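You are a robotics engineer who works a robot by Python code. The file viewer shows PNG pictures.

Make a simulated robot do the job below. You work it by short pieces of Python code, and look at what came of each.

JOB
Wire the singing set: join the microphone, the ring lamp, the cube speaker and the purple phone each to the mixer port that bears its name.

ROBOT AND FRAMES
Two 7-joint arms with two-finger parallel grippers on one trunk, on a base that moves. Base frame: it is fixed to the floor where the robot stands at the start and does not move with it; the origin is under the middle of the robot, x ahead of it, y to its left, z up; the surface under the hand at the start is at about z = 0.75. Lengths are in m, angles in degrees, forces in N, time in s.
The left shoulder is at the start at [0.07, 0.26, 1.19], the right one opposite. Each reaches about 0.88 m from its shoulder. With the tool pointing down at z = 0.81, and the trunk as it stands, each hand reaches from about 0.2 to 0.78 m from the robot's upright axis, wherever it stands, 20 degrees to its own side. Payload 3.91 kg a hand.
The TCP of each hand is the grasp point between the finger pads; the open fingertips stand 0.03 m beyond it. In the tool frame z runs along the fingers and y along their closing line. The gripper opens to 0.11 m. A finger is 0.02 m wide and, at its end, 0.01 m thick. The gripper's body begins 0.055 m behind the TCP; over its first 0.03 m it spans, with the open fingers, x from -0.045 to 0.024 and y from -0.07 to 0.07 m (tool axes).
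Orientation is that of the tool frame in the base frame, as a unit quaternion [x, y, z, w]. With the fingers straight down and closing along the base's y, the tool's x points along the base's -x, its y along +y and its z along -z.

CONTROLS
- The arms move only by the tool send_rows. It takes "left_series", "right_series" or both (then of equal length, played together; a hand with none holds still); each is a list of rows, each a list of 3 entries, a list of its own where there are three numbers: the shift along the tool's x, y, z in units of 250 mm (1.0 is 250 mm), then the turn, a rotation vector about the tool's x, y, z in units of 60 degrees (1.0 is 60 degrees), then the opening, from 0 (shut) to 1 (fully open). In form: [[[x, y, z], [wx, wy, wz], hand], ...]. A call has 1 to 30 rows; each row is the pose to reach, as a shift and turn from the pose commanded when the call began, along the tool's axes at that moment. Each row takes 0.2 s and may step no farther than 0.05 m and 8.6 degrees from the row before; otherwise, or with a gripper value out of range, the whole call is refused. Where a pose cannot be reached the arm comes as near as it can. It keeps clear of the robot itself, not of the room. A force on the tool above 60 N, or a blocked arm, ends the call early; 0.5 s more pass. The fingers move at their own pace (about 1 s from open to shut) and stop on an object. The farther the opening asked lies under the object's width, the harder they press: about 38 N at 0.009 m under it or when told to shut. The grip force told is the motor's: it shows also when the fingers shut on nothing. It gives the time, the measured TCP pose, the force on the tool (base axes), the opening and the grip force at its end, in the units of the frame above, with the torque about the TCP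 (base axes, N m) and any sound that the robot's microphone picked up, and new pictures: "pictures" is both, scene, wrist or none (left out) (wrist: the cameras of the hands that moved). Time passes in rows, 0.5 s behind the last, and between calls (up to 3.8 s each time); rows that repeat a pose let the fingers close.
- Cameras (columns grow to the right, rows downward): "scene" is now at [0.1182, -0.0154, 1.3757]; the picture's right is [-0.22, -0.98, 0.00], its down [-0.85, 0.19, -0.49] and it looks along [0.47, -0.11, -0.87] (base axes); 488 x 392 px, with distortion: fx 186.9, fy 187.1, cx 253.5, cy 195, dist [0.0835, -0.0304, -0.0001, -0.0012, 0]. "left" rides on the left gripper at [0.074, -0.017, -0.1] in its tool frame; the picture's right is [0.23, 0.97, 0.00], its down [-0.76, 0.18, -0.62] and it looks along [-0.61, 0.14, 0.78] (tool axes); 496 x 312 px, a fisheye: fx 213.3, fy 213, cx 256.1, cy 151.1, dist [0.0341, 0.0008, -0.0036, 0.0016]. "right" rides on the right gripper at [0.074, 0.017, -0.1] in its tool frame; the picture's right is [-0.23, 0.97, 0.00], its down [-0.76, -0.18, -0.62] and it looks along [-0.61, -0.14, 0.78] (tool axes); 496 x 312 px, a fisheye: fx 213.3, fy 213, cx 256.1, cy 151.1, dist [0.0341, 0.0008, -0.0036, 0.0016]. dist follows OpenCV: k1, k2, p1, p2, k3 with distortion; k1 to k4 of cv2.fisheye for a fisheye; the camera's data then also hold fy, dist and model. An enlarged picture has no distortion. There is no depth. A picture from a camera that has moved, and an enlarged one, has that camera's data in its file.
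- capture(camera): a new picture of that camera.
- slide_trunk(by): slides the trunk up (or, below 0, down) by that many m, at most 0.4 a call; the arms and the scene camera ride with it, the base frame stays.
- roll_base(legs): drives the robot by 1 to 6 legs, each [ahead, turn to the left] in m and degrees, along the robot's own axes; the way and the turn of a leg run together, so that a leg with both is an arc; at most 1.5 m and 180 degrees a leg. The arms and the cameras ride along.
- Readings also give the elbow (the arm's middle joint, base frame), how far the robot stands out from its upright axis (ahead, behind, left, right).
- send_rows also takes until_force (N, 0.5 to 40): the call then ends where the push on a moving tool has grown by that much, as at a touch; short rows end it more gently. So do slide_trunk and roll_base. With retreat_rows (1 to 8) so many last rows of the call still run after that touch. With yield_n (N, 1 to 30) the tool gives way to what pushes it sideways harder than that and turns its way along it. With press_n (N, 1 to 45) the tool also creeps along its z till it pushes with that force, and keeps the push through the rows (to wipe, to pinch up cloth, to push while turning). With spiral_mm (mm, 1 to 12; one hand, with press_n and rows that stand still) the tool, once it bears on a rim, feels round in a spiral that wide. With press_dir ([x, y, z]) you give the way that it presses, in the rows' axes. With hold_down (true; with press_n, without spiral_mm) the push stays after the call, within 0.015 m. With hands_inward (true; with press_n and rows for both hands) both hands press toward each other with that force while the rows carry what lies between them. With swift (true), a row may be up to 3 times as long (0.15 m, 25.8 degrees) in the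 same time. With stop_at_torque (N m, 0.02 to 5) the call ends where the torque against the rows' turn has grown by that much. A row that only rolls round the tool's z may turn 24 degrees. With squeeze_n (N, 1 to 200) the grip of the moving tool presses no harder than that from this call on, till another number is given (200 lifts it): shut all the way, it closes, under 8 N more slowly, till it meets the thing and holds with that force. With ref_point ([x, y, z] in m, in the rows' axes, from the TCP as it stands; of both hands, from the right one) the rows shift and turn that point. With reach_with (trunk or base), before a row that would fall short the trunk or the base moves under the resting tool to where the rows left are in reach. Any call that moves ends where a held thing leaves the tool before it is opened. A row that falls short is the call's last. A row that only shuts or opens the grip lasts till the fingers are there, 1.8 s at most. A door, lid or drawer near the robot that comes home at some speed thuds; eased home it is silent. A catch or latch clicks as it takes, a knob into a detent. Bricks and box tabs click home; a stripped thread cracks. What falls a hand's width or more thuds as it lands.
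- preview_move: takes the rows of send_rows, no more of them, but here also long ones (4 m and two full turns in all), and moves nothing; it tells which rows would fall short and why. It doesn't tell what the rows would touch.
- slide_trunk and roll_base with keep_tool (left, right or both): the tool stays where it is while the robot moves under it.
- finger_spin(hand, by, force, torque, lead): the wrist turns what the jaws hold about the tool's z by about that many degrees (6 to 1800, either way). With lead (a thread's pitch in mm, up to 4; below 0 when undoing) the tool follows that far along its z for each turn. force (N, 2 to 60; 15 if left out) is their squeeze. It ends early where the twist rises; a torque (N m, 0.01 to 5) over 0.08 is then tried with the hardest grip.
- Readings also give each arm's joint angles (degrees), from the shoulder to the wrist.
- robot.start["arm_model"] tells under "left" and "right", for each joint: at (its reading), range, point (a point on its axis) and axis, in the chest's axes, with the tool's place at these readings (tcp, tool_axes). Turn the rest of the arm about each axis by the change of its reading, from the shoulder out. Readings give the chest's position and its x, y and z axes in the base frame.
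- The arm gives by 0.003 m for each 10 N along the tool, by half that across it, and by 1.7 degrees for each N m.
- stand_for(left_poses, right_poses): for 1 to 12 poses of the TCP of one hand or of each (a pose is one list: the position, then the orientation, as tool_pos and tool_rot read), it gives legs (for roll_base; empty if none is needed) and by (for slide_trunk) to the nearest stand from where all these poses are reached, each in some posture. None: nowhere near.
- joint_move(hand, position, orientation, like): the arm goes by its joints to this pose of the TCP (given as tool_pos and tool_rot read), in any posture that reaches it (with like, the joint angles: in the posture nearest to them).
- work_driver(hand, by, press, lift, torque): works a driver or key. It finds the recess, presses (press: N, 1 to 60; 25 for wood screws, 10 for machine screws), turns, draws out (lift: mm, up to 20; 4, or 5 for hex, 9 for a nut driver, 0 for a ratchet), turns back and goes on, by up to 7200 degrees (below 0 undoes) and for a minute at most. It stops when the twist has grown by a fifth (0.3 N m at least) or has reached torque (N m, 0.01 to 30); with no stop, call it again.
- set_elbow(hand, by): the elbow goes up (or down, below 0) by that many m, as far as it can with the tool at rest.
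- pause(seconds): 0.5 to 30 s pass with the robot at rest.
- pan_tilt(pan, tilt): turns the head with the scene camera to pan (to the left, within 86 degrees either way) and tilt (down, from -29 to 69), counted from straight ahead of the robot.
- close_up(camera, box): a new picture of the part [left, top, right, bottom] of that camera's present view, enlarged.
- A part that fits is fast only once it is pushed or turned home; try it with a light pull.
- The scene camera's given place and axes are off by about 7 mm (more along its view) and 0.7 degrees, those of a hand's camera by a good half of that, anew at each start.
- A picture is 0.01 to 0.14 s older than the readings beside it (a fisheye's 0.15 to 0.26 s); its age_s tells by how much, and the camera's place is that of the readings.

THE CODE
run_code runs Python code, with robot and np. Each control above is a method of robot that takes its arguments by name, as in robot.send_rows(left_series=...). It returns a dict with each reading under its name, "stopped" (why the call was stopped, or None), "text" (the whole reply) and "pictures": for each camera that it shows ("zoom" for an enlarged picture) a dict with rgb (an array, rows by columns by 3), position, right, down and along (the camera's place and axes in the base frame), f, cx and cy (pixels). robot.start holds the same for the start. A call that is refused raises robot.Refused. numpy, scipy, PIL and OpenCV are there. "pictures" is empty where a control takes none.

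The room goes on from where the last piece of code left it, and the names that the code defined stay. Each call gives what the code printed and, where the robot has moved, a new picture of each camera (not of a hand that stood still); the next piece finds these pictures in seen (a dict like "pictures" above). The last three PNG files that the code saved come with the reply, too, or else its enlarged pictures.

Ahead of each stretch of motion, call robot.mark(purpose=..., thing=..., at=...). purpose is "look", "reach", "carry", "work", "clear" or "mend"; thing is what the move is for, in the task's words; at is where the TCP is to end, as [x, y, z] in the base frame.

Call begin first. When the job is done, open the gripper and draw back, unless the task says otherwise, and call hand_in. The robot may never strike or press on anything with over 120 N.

Request:
begin()

```text
The code runs in /workdir/runs/start0.
clock: 0.0
left_tool_pos: [0.5192, 0.2019, 1.0538]
left_tool_rot: [0.0, 1.0, 0.0, -0.001]
left_wrist_force: [-0.1, 0.3, -0.2]
left_torque: [0.0, -0.02, 0.0]
left_opening: 0.1101
left_grasp_force: 0.0
left_joint angles: [114.6, 27.1, -103.2, 102.6, -83.6, 20.9, 164.2]
left_elbow: [0.3928, 0.4048, 1.3289]
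right_tool_pos: [0.5424, -0.2591, 1.0916]
right_tool_rot: [0.001, 1.0, 0.0, 0.0]
right_wrist_force: [-1.0, 0.4, -1.4]
right_torque: [0.04, 0.01, -0.02]
right_opening: 0.1102
right_grasp_force: 0.1
right_joint angles: [121.5, 30.1, -111.0, 95.0, -83.6, 26.4, 151.3]
right_elbow: [0.3678, -0.4239, 1.3577]
trunk travel left (down, up): [-0.7, 0.24]
robot x, y, heading: [0.0004, -0.0003, 0.0]
stands out: [0.595, 0.284, 0.475, 0.503]
chest position: [-0.0007, 0.0002, 1.1911]
chest axes: [[1.0, 0.0, -0.0002], [0.0, 1.0, 0.0], [0.0002, 0.0, 1.0]]
head pan, tilt: [-12.8, 60.9]
at 0 s; pictures: scene, right, left
```

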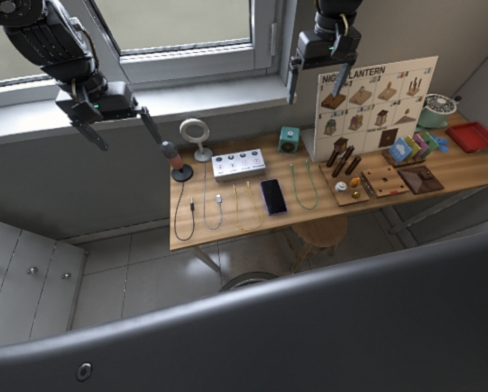

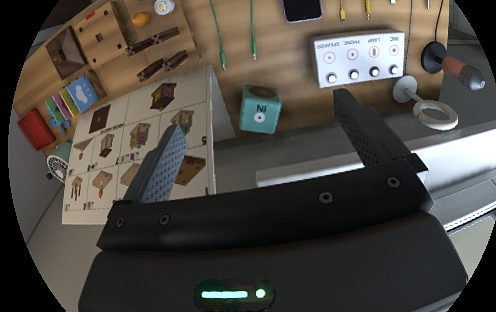

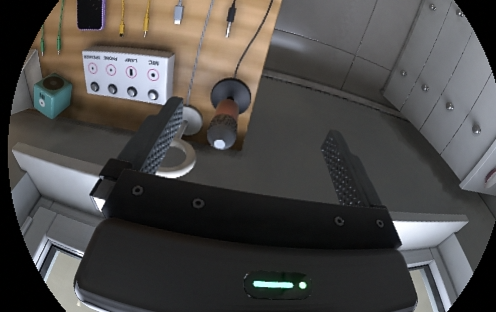

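```python
import json
print(robot.start.keys())
for k,v in robot.start['pictures'].items():
    print(k,{a:(b if a!='rgb' else b.shape) for a,b in v.items()})
print(robot.start['arm_model'])
r=robot.close_up(camera='scene',box=[155,110,335,255])
print(r['text'])
z=r['pictures']['zoom'];print({a:(b if a!='rgb' else b.shape) for a,b in z.items()})
```

```text
dict_keys(['stopped', 'text', 'clock', 'left_tool_pos', 'left_tool_rot', 'left_wrist_force', 'left_torque', 'left_opening', 'left_grasp_force', 'left_joint angles', 'left_elbow', 'right_tool_pos', 'right_tool_rot', 'right_wrist_force', 'right_torque', 'right_opening', 'right_grasp_force', 'right_joint angles', 'right_elbow', 'trunk travel left (down, up)', 'robot x, y, heading', 'stands out', 'chest position', 'chest axes', 'head pan, tilt', 'pictures', 'arm_model'])
scene {'position': array([ 0.1182, -0.0154,  1.3757]), 'right': array([-0.2212, -0.9752,  0.    ]), 'down': array([-0.8521,  0.1932, -0.4865]), 'along': array([ 0.4744, -0.1076, -0.8737]), 'f': 186.9, 'cx': 253.5, 'cy': 195.0, 'fy': 187.1, 'dist': array([ 0.0835, -0.0304, -0.0001, -0.0012,  0.    ]), 'model': 'radial', 'age_s': 0.027, 'rgb': (392, 488, 3)}
right {'position': array([ 0.4701, -0.2413,  1.1916]), 'right': array([ 0.2283,  0.9736, -0.    ]), 'down': array([ 0.7617, -0.1786,  0.6227]), 'along': array([ 0.6063, -0.1422, -0.7824]), 'f': 213.3, 'cx': 256.1, 'cy': 151.1, 'fy': 213.0, 'dist': array([ 0.0341,  0.0008, -0.0036,  0.0016]), 'model': 'fisheye', 'age_s': 0.212, 'rgb': (312, 496, 3)}
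left {'position': array([0.4443, 0.1838, 1.1542]), 'right': array([-2.269e-01,  9.739e-01, -1.000e-04]), 'down': array([0.7614, 0.1775, 0.6235]), 'along': array([ 0.6073,  0.1415, -0.7818]), 'f': 213.3, 'cx': 256.1, 'cy': 151.1, 'fy': 213.0, 'dist': array([ 0.0341,  0.0008, -0.0036,  0.0016]), 'model': 'fisheye', 'age_s': 0.158, 'rgb': (312, 496, 3)}
{'left': {'at': [114.61, 27.1, -103.2, 102.63, -83.65, 20.91, 164.16], 'range': [[-66.0, 170.0], [-23.0, 147.0], [-147.0, 147.0], [2.0, 144.0], [-84.0, 84.0], [-115.0, 115.0], [-172.0, 172.0]], 'point': [[0.0698, 0.1878, 0.0001], [0.0698, 0.2602, 0.0001], [0.1616, 0.3119, 0.0422], [0.3915, 0.4057, 0.1397], [0.4911, 0.1942, 0.1268], [0.5177, 0.2017, 0.0544], [0.5177, 0.2017, -0.0006]], 'axis': [[0.0, -1.0, 0.0], [-0.4166, 0.0, 0.9091], [-0.8093, -0.4555, -0.3709], [0.3111, 0.2032, -0.9284], [-0.8987, -0.255, -0.3569], [-0.273, 0.962, -0.0001], [0.0, 0.0, 1.0]], 'slides': [False, False, False, False, False, False, False], 'tcp': [0.5177, 0.2017, -0.1356], 'tool_axes': [[-1.0, -0.0001, 0.0], [-0.0001, 1.0, 0.0], [0.0, 0.0, -1.0]]}, 'right': {'at': [121.52, 30.14, -110.99, 94.96, -83.65, 26.44, 151.27], 'range': [[-66.0, 170.0], [-23.0, 147.0], [-147.0, 147.0], [2.0, 144.0], [-84.0, 84.0], [-115.0, 115.0], [-172.0, 172.0]], 'point': [[0.0698, -0.1878, 0.0001], [0.0698, -0.2601, 0.0001], [0.1534, -0.3171, 0.0514], [0.3669, -0.4251, 0.1694], [0.5121, -0.2417, 0.1602], [0.5424, -0.2583, 0.0908], [0.5424, -0.2583, 0.0358]], 'axis': [[0.0, -1.0, 0.0], [0.523, 0.0, -0.8523], [0.7371, -0.5022, 0.4523], [-0.335, 0.3098, 0.8898], [0.785, -0.4305, 0.4454], [0.4808, 0.8768, 0.0], [0.0001, 0.0, -1.0]], 'slides': [False, False, False, False, False, False, False], 'tcp': [0.5424, -0.2583, -0.0992], 'tool_axes': [[-1.0, 0.0001, -0.0001], [0.0001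, 1.0, 0.0], [0.0001, 0.0, -1.0]]}}
2.74 times; it has an f, cx and cy of its own
{'position': array([ 0.1182, -0.0154,  1.3757]), 'right': array([-0.2212, -0.9752,  0.    ]), 'down': array([-0.8521,  0.1932, -0.4865]), 'along': array([ 0.4744, -0.1076, -0.8737]), 'f': 511.8, 'cx': 265.7, 'cy': 228.8, 'age_s': 0.027, 'rgb': (392, 488, 3)}
at 0 s; pictures: 002_zoom.png
```

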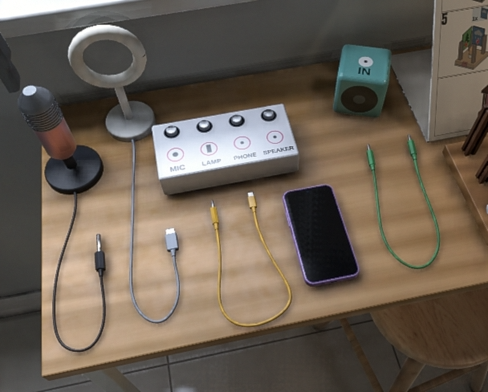

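```python
from PIL import Image
Z={}
def zoom(cam,box,name,scale=2):
    r=robot.close_up(camera=cam,box=box)
    z=r['pictures']['zoom'];Z[name]=z
    im=Image.fromarray(z['rgb']);im=im.resize((im.width*scale,im.height*scale),Image.LANCZOS);im.save(name+'.png')
    print(name,r['text'].split('\n')[0],z['f'],z['cx'],z['cy'],z['rgb'].shape)
    return z
zoom('scene',[200,140,280,204],'s_mixer')
zoom('scene',[165,180,245,244],'s_left')
zoom('scene',[245,150,325,214],'s_right')
```

```text
s_mixer 6.13 times; it has an f, cx and cy of its own 1146.4 325.6 335.4 (392, 488, 3)
s_left 6.15 times; it has an f, cx and cy of its own 1150.2 537.1 91.9 (392, 488, 3)
s_right 6.15 times; it has an f, cx and cy of its own 1148.6 52.6 274.9 (392, 488, 3)
at 0 s; pictures: s_mixer.png, s_left.png, s_right.png
```

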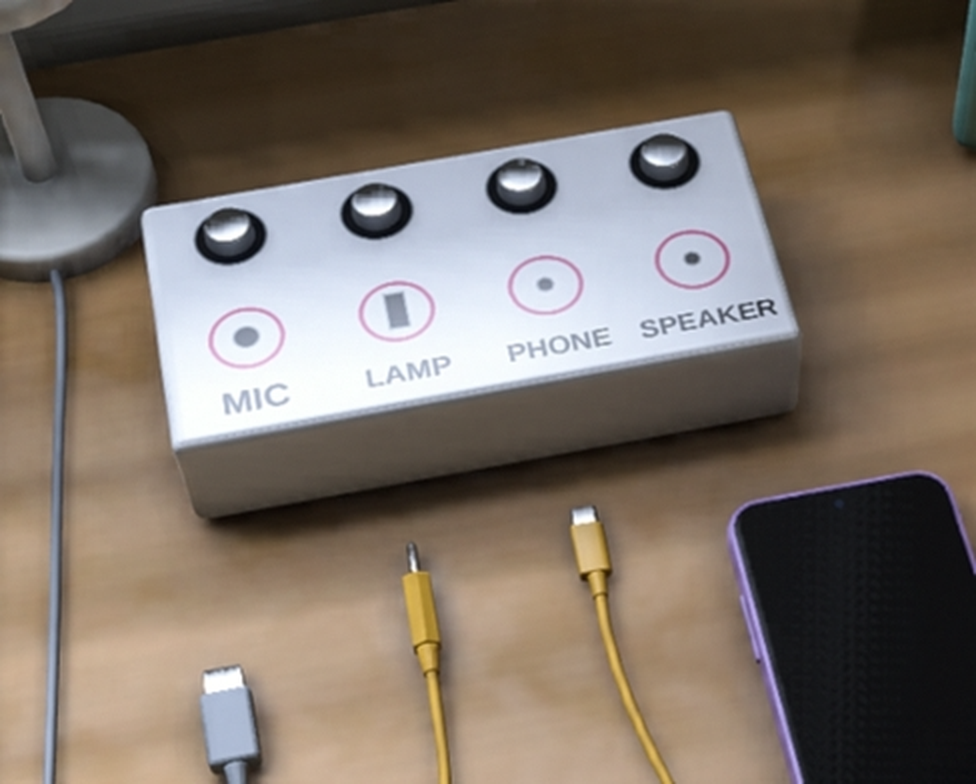

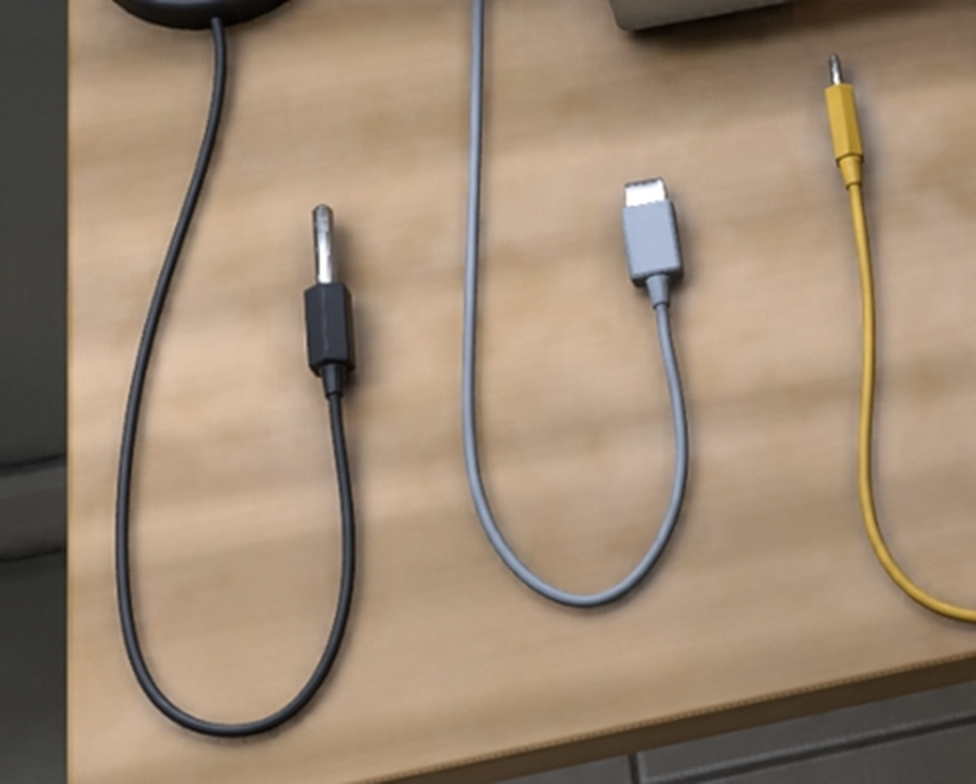

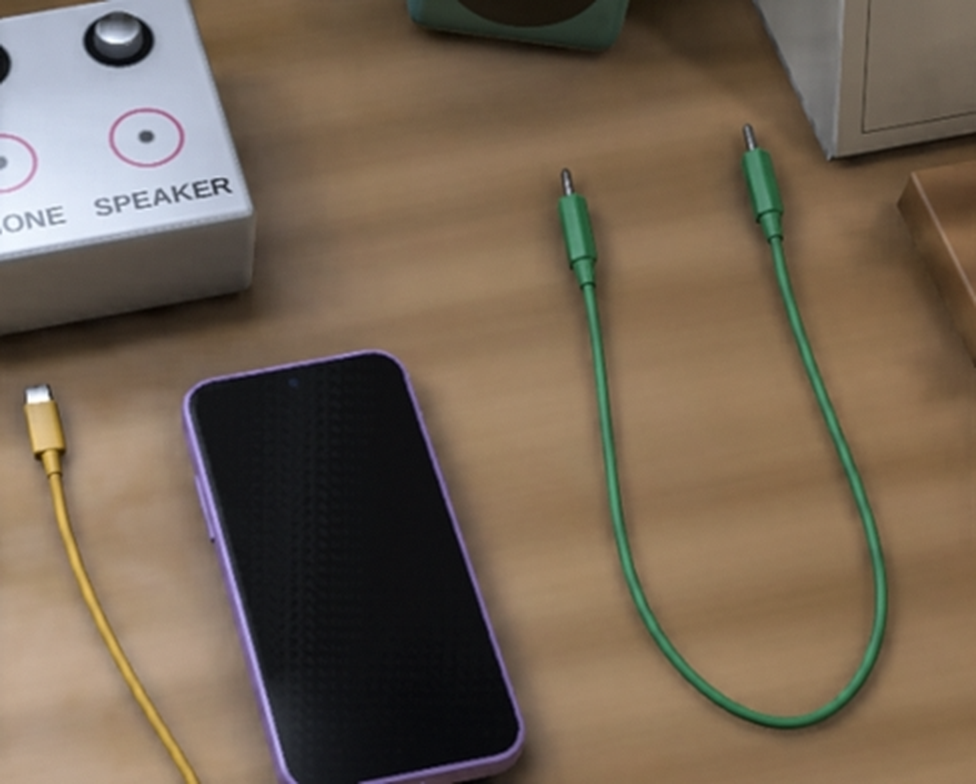

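```python
zoom('scene',[225,175,305,239],'s_phone')
zoom('scene',[255,115,335,179],'s_spk')
zoom('scene',[150,110,240,182],'s_lamp')
```

```text
s_phone 6.13 times; it has an f, cx and cy of its own 1145.2 173.9 122.8 (392, 488, 3)
s_spk 6.18 times; it has an f, cx and cy of its own 1155.4 -9.3 487.8 (392, 488, 3)
s_lamp 5.52 times; it has an f, cx and cy of its own 1031.9 559.7 461.5 (392, 488, 3)
at 0 s; pictures: s_phone.png, s_spk.png, s_lamp.png
```

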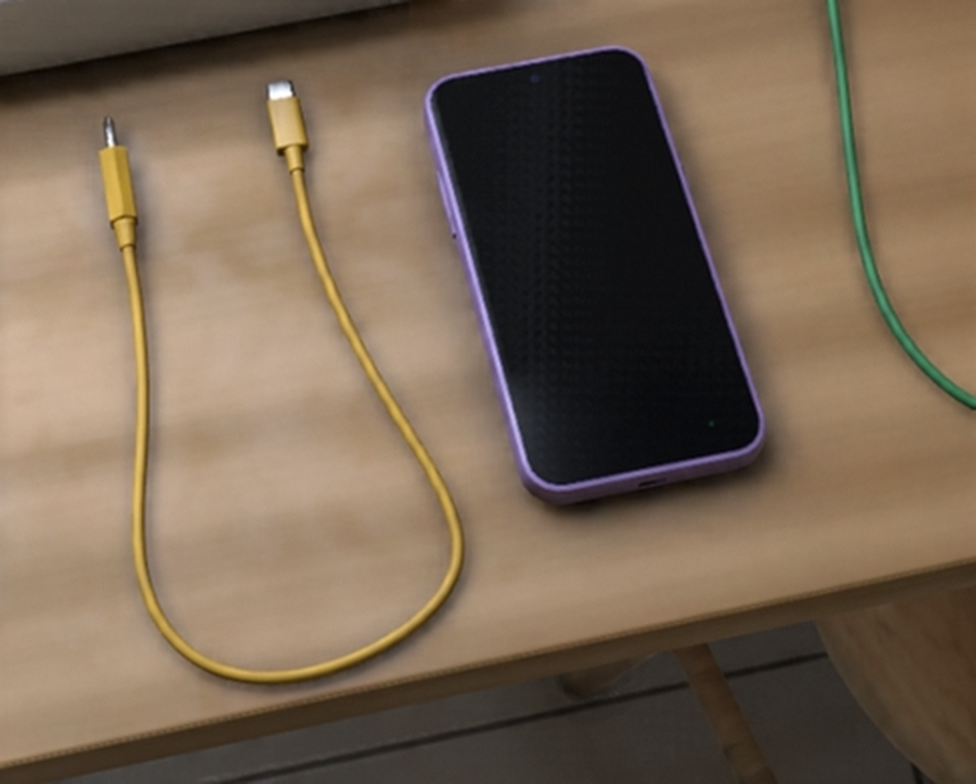

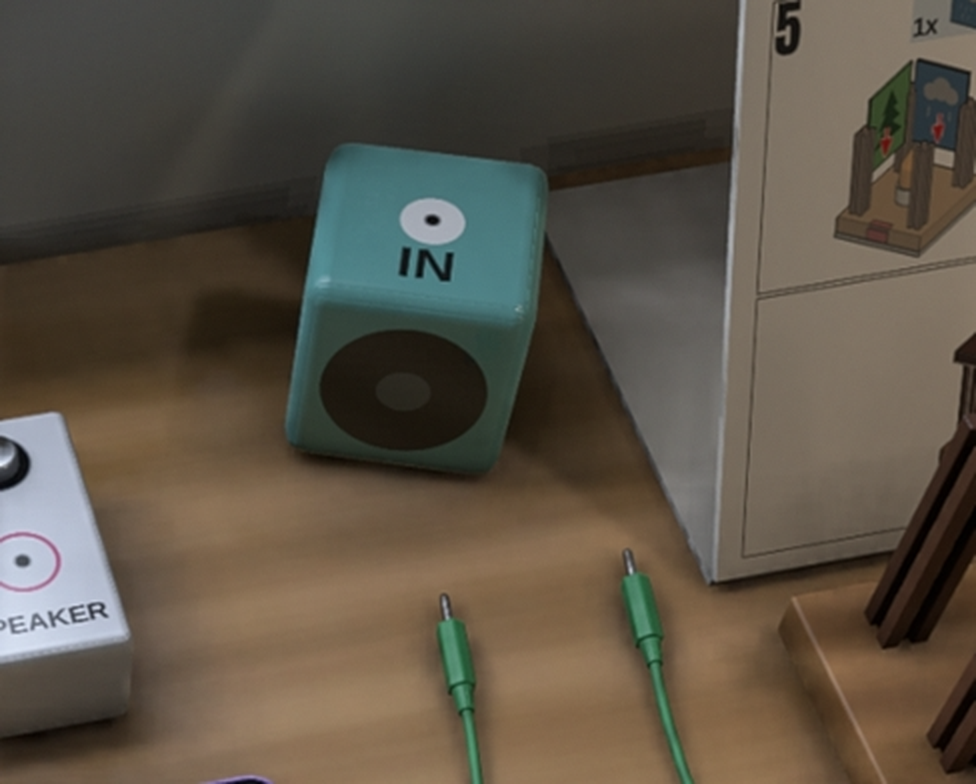

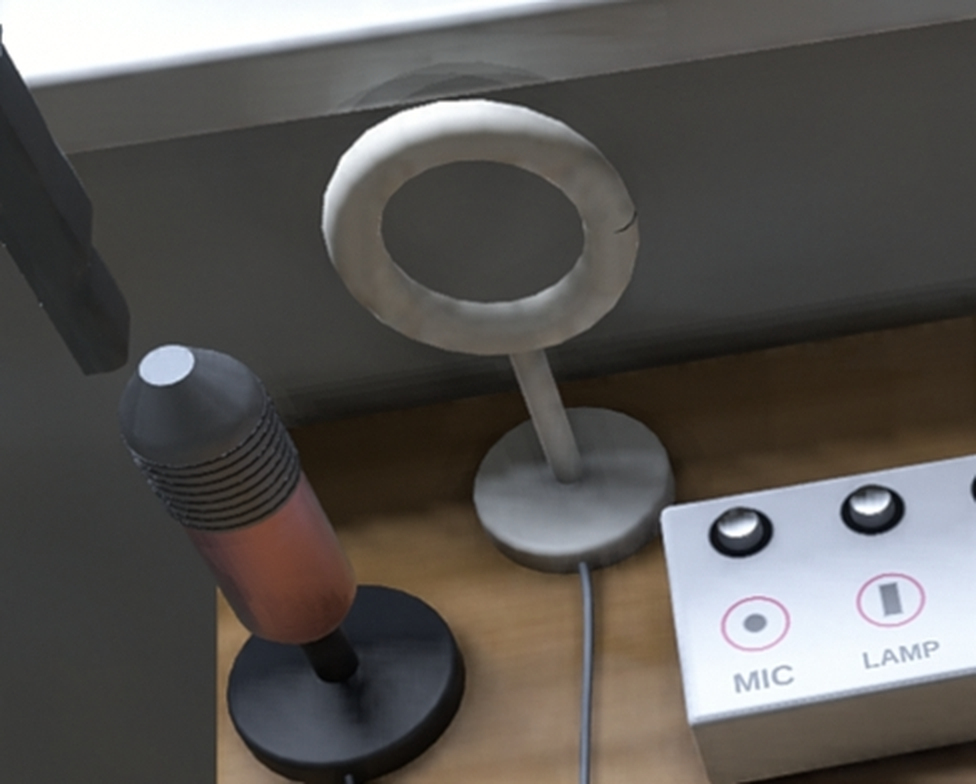

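```python
zoom('left',[70,0,200,110],'l_mixer')
zoom('right',[290,0,430,100],'r_mixer')
zoom('right',[190,0,330,140],'r_spk')
```

```text
l_mixer 1.95 times; it has an f, cx and cy of its own 416.6 609.0 537.0 (496, 496, 3)
r_mixer 2.05 times; it has an f, cx and cy of its own 438.0 -71.7 548.5 (496, 496, 3)
r_spk 2.82 times; it has an f, cx and cy of its own 600.7 233.1 527.3 (496, 496, 3)
at 0 s; pictures: l_mixer.png, r_mixer.png, r_spk.png
```

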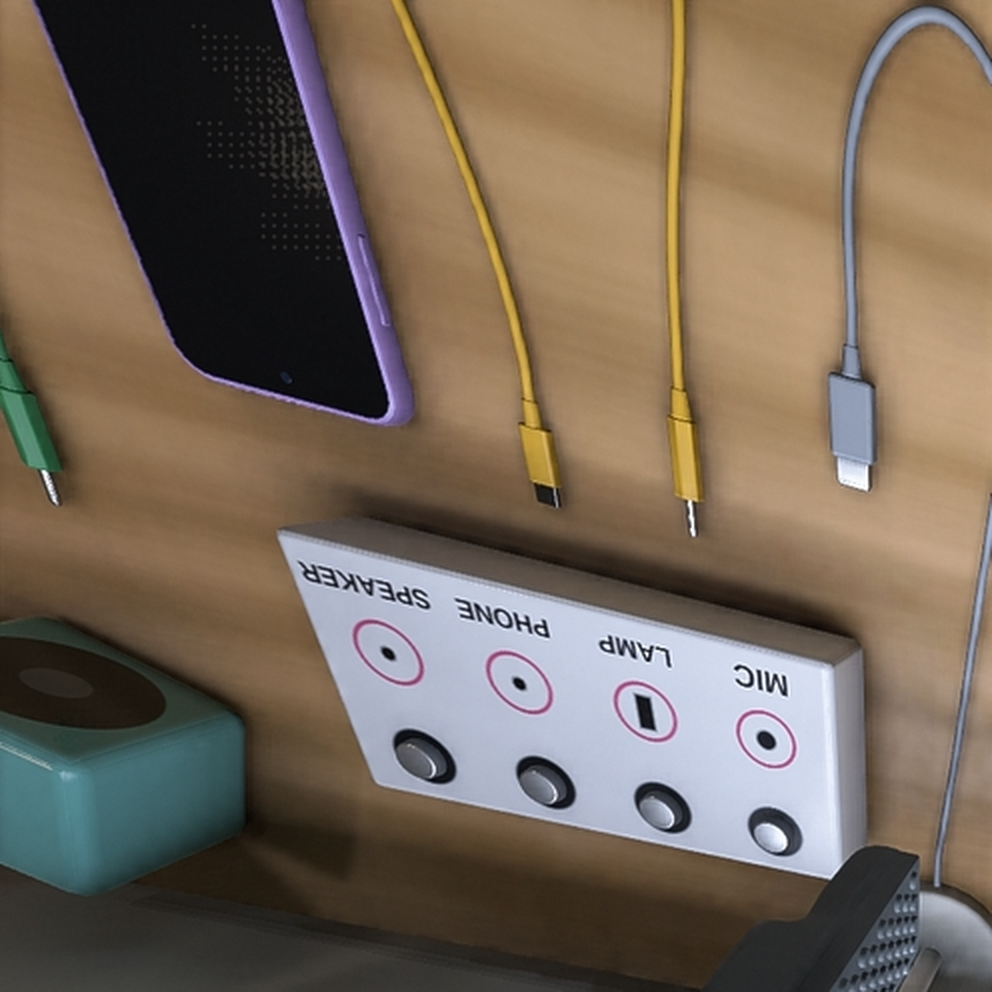

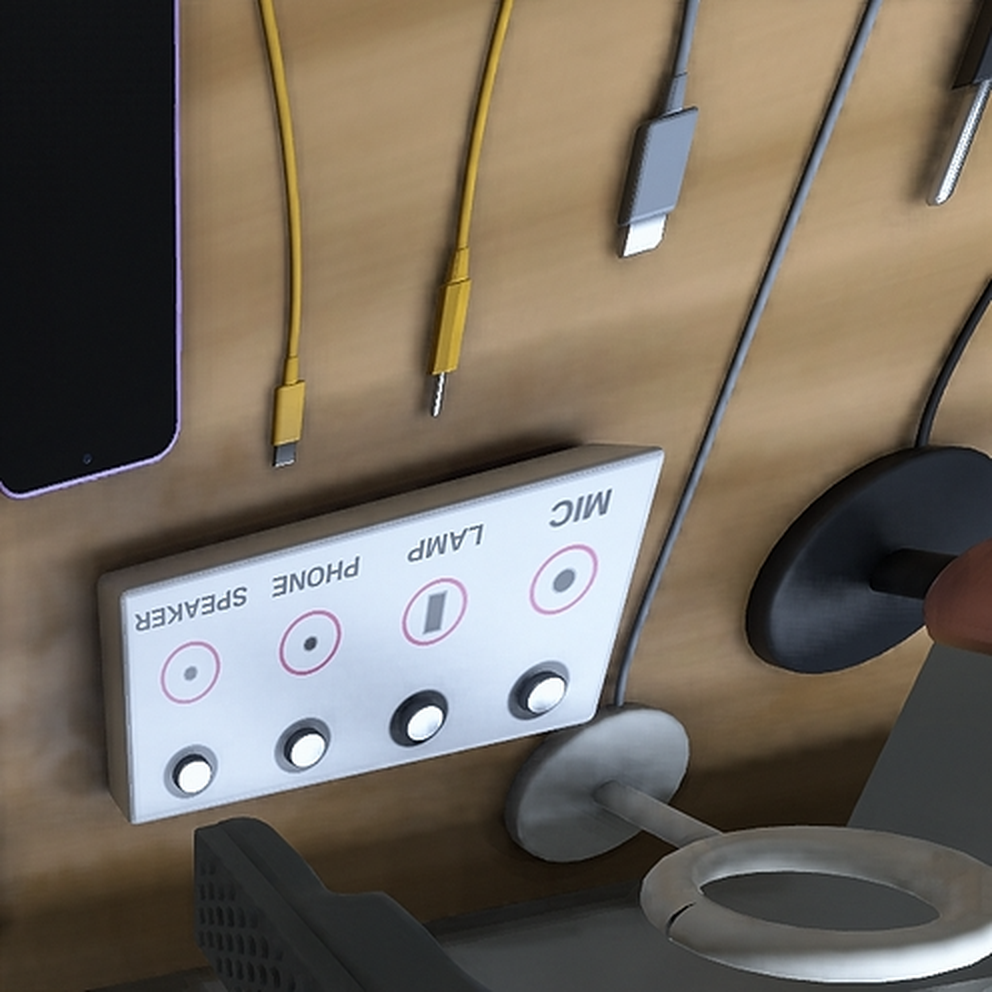

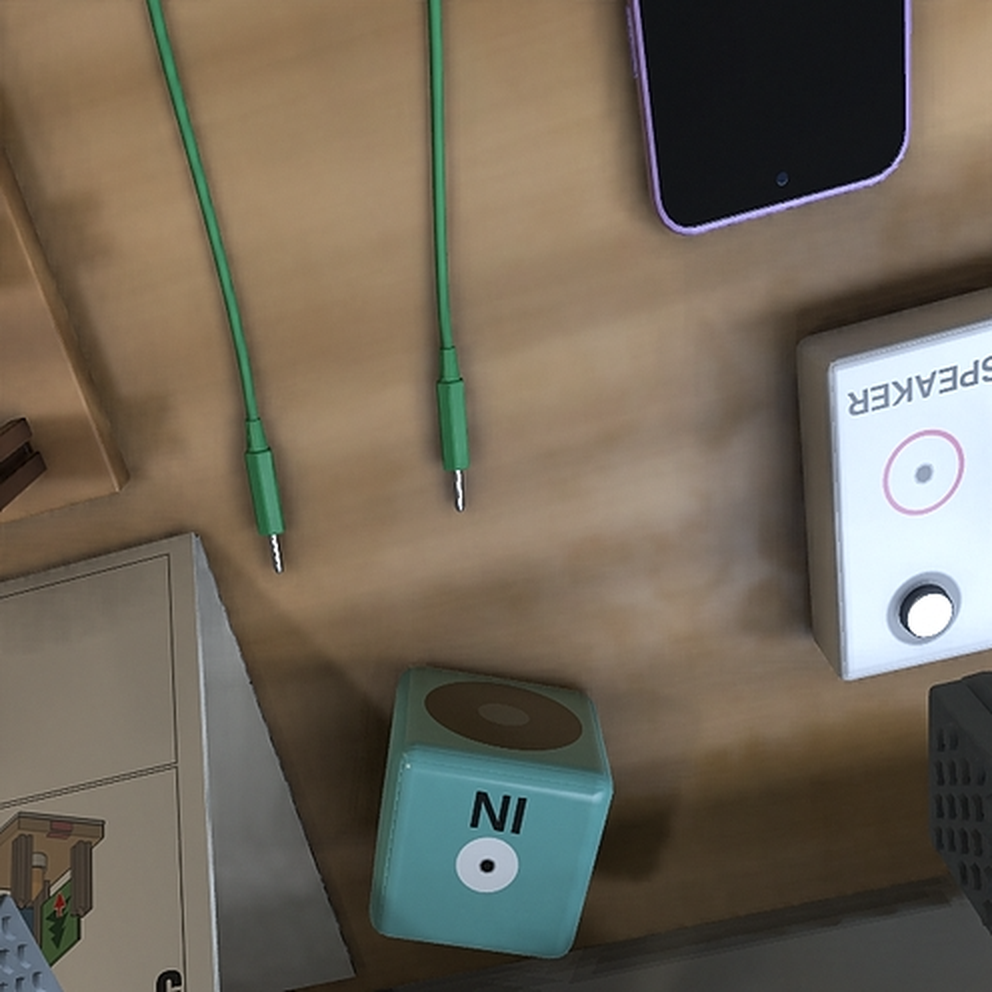

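```python
from scipy.spatial.transform import Rotation as Rot
from scipy.optimize import least_squares
import cv2
np.set_printoptions(precision=4,suppress=True,linewidth=160)
def camR(z):
    M=np.array([z['right'],z['down'],z['along']]).T
    U,_,Vt=np.linalg.svd(M);return U@Vt
def ray(z,u,v,s=2):
    u=(u+.5)/s-.5;v=(v+.5)/s-.5
    d=camR(z)@np.array([(u-z['cx'])/z['f'],(v-z['cy'])/z['f'],1]);return np.array(z['position']),d/np.linalg.norm(d)
def onz(z,u,v,h,s=2):
    o,d=ray(z,u,v,s);return o+d*(h-o[2])/d[2]
def tri(obs):
    A=np.zeros((3,3));b=np.zeros(3);rs=[]
    for n,u,v in obs:
        o,d=ray(Z[n],u,v);M=np.eye(3)-np.outer(d,d);A+=M;b+=M@o;rs.append((o,M))
    p=np.linalg.solve(A,b);return p,[round(1000*np.linalg.norm(M@(p-o)),1) for o,M in rs]
OBS={
'mic':[('s_mixer',246,337),('l_mixer',766,740),('r_mixer',564,580)],
'lamp':[('s_mixer',397,310.5),('l_mixer',645,712),('r_mixer',435,612)],
'phone':[('s_mixer',545,284.5),('l_mixer',519,684),('r_mixer',310.5,644)],
'spk':[('s_mixer',692,258.5),('l_mixer',388,654),('r_mixer',190,674)],
'in':[('s_spk',432,220),('r_spk',487,866)],
'mx_fl':[('s_mixer',175,446),('l_mixer',836,667),('r_mixer',663,449)],
'mx_fr':[('s_mixer',798,333),('l_mixer',278,532),('r_mixer',122,595)],
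'mx_br':[('s_mixer',729,111),('l_mixer',377,785),('r_mixer',134,822)],
'yj_tip':[('s_mixer',411,544),('l_mixer',693,536),('r_mixer',436,414)],
'yj_back':[('s_mixer',430,672),('l_mixer',679,391),('r_mixer',461,249)],
'yc_tip':[('s_mixer',583,508),('l_mixer',550,506),('r_mixer',284,464)],
'yc_back':[('s_mixer',600,595),('l_mixer',529,401),('r_mixer',293,357)],
'ua_tip':[('s_mixer',222,668),('l_mixer',855,488),('r_mixer',638,252)],
'ua_back':[('s_left',661,305),('l_mixer',851,347),('r_mixer',682,75)],
'mj_tip':[('s_left',322,206),('r_mixer',937,203)],
'g1_tip':[('s_right',566,170),('l_mixer',57,504),('r_spk',460,510)],
'g1_back':[('s_right',588,286),('r_spk',447,349)],
'g2_tip':[('s_right',748,125),('r_spk',279,571)],
'g2_back':[('s_right',776,238),('r_spk',252,420)],
'ph_cam':[('s_right',293,383),('l_mixer',286,378),('r_spk',782,179)],
'card_c':[('s_spk',712,582),('r_spk',193,534)],
}
for k,o in OBS.items(): print(k,*tri(o))
```

```text
mic [0.5912 0.0179 0.7862] [np.float64(7.2), np.float64(5.1), np.float64(4.3)]
lamp [ 0.5913 -0.0307  0.7857] [np.float64(7.6), np.float64(4.9), np.float64(4.7)]
phone [ 0.5919 -0.0795  0.7849] [np.float64(7.8), np.float64(4.6), np.float64(5.0)]
spk [ 0.5923 -0.1286  0.7839] [np.float64(8.0), np.float64(4.3), np.float64(5.3)]
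in [ 0.6647 -0.2859  0.8322] [np.float64(6.9), np.float64(6.9)]
mx_fl [0.5557 0.0461 0.782 ] [np.float64(7.1), np.float64(5.7), np.float64(4.6)]
mx_fr [ 0.5561 -0.1553  0.7815] [np.float64(7.9), np.float64(4.2), np.float64(5.5)]
mx_br [ 0.6531 -0.1548  0.783 ] [np.float64(9.2), np.float64(4.6), np.float64(6.0)]
yj_tip [ 0.5287 -0.021   0.7451] [np.float64(7.4), np.float64(5.2), np.float64(4.9)]
yj_back [ 0.4804 -0.0194  0.7439] [np.float64(6.6), np.float64(5.3), np.float64(4.8)]
yc_tip [ 0.5319 -0.0784  0.7417] [np.float64(7.8), np.float64(5.0), np.float64(5.3)]
yc_back [ 0.4974 -0.0772  0.7421] [np.float64(7.3), np.float64(4.9), np.float64(5.1)]
ua_tip [0.4964 0.0445 0.744 ] [np.float64(6.5), np.float64(5.5), np.float64(4.6)]
ua_back [0.4522 0.0449 0.744 ] [np.float64(6.6), np.float64(5.5), np.float64(4.9)]
mj_tip [0.5018 0.1374 0.7551] [np.float64(3.0), np.float64(3.0)]
g1_tip [ 0.5793 -0.276   0.7401] [np.float64(8.5), np.float64(3.2), np.float64(6.5)]
g1_back [ 0.5261 -0.2672  0.7477] [np.float64(6.5), np.float64(6.5)]
g2_tip [ 0.5796 -0.343   0.747 ] [np.float64(7.2), np.float64(7.2)]
g2_back [ 0.532  -0.3362  0.745 ] [np.float64(6.8), np.float64(6.8)]
ph_cam [ 0.5102 -0.1595  0.7483] [np.float64(7.6), np.float64(4.4), np.float64(5.5)]
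card_c [ 0.5629 -0.3699  0.7404] [np.float64(6.6), np.float64(6.6)]
at 0 s; pictures: none, as the robot has not moved
```

```python
zoom('scene',[40,50,180,162],'s_lgrip')
zoom('scene',[255,0,395,112],'s_rgrip')
zoom('scene',[130,40,450,297],'s_wide')
```

```text
s_lgrip 3.64 times; it has an f, cx and cy of its own 680.4 738.8 504.8 (392, 488, 3)
s_rgrip 3.63 times; it has an f, cx and cy of its own 678.5 -5.6 676.0 (392, 488, 3)
s_wide 1.58 times; it has an f, cx and cy of its own 295.0 190.6 234.4 (392, 488, 3)
at 0 s; pictures: s_lgrip.png, s_rgrip.png, s_wide.png
```

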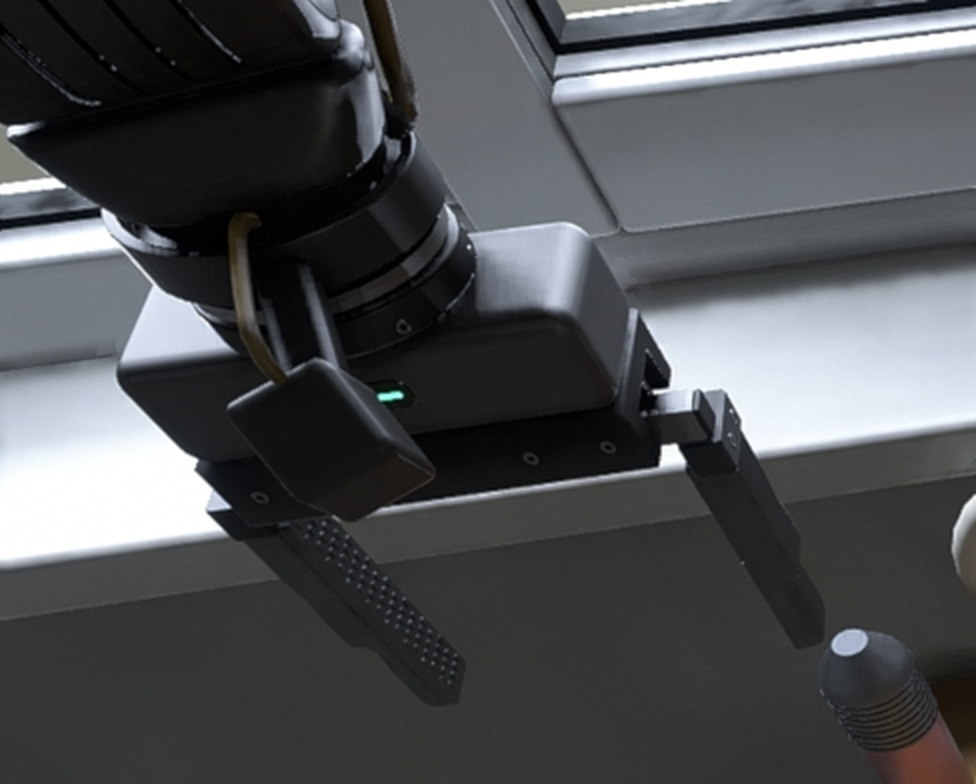

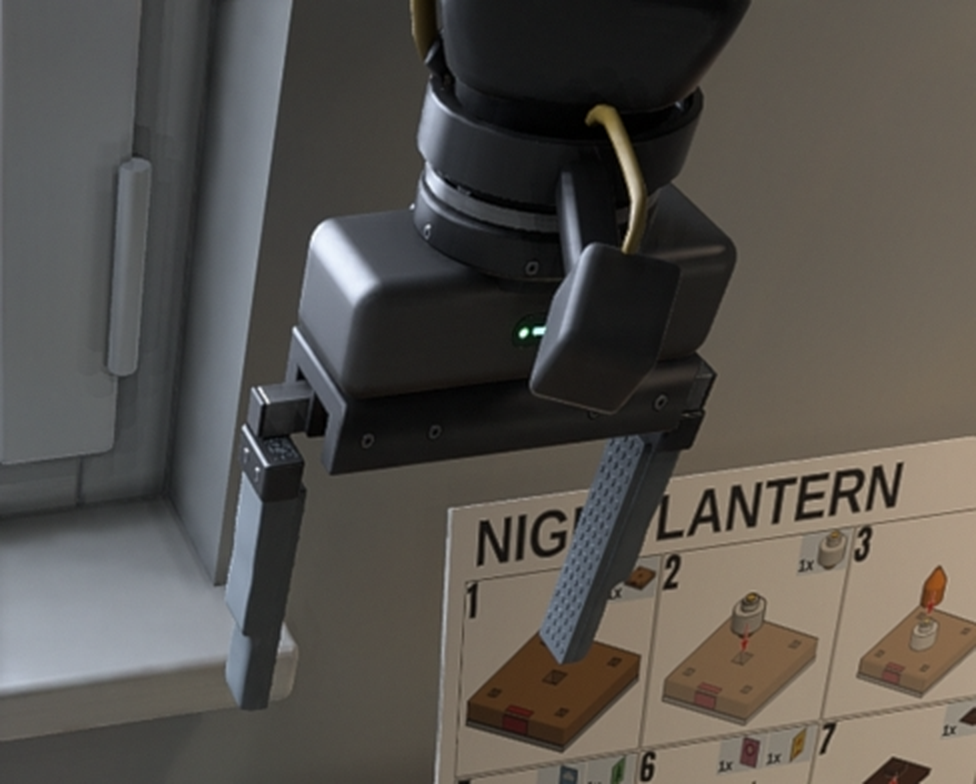

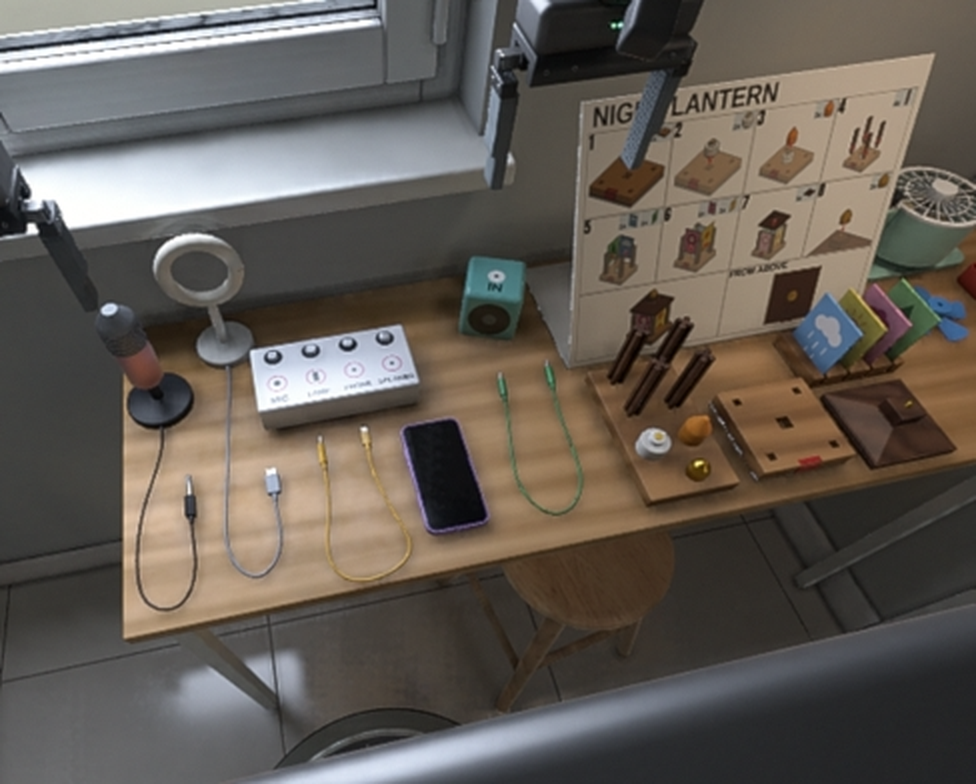

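```python
zoom('left',[108,52,152,96],'l_port')
zoom('left',[158,0,200,42],'l_usb')
zoom('left',[30,30,330,312],'l_wide')
```

```text
l_port 6.68 times; it has an f, cx and cy of its own 1425.7 1262.7 874.3 (496, 496, 3)
l_usb 6.81 times; it has an f, cx and cy of its own 1452.5 889.4 1322.8 (496, 496, 3)
l_wide 0.54 times; it has an f, cx and cy of its own 115.6 247.8 247.8 (496, 496, 3)
at 0 s; pictures: l_port.png, l_usb.png, l_wide.png
```

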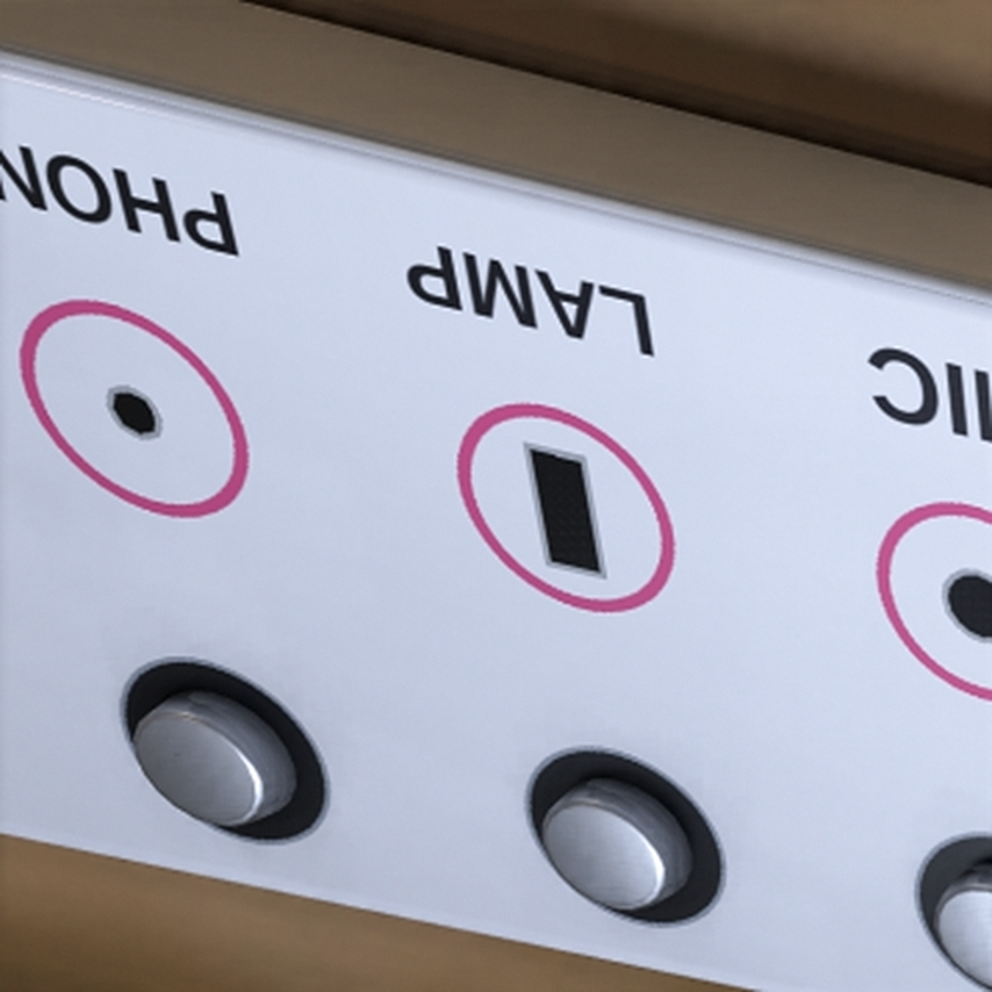

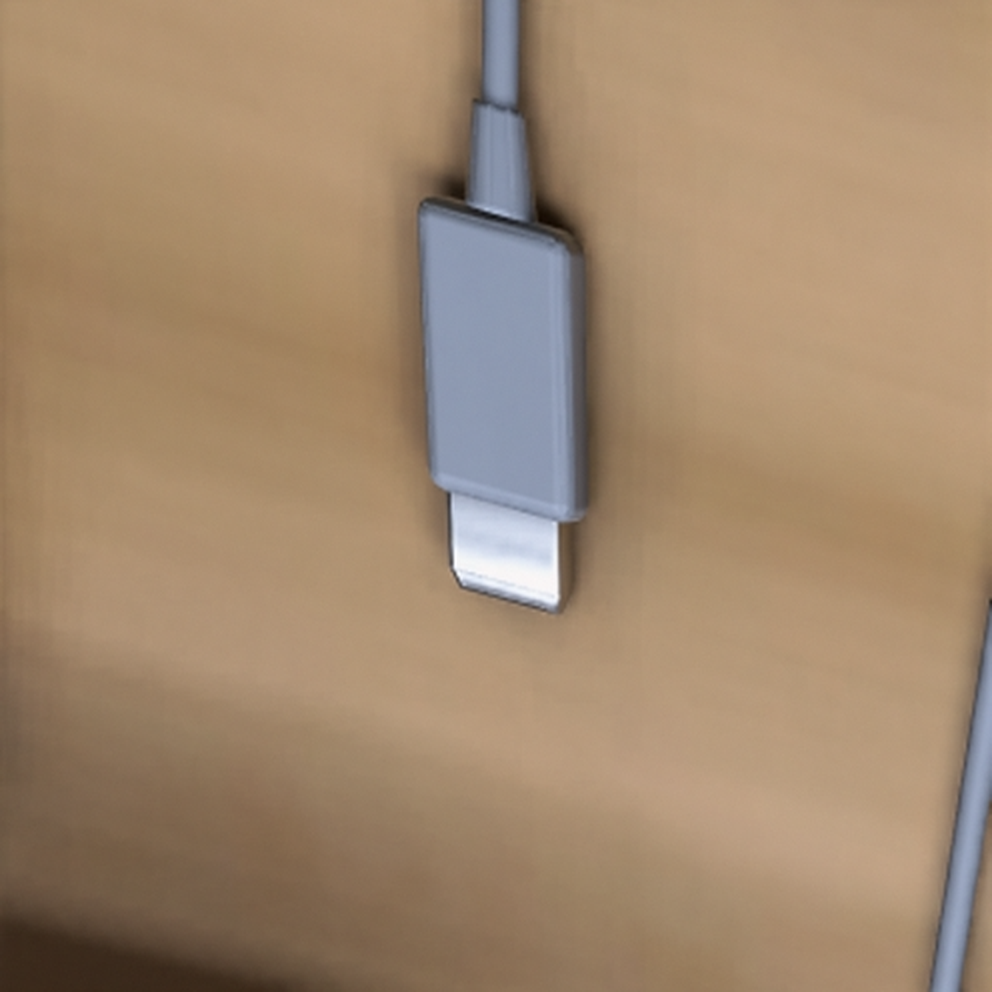

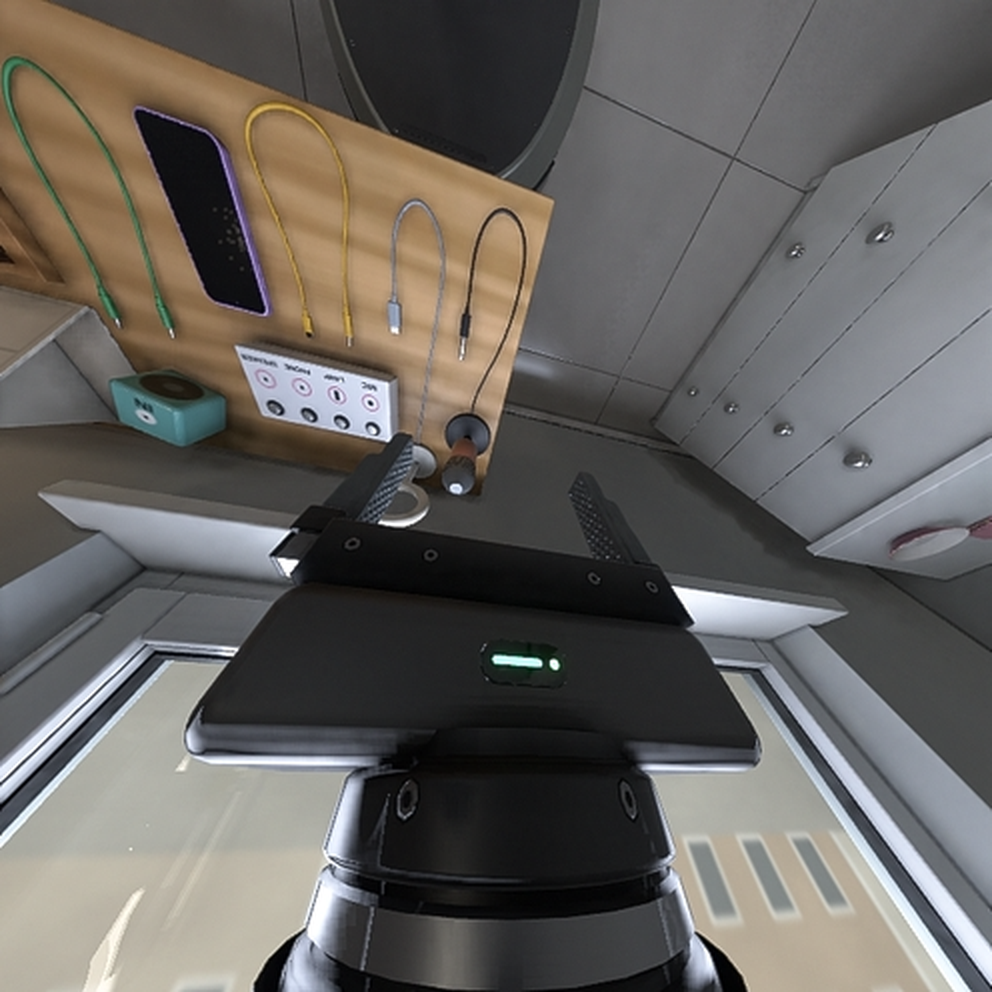

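```python
zoom('right',[130,110,210,190],'r_f1')
zoom('right',[320,80,400,160],'r_f2')
zoom('scene',[322,58,362,98],'s_f')
```

```text
r_f1 5.16 times; it has an f, cx and cy of its own 1099.7 736.8 254.2 (496, 496, 3)
r_f2 4.57 times; it has an f, cx and cy of its own 975.0 -300.7 421.4 (496, 496, 3)
s_f 10.27 times; it has an f, cx and cy of its own 1918.8 -632.9 1351.9 (392, 488, 3)
at 0 s; pictures: r_f1.png, r_f2.png, s_f.png
```

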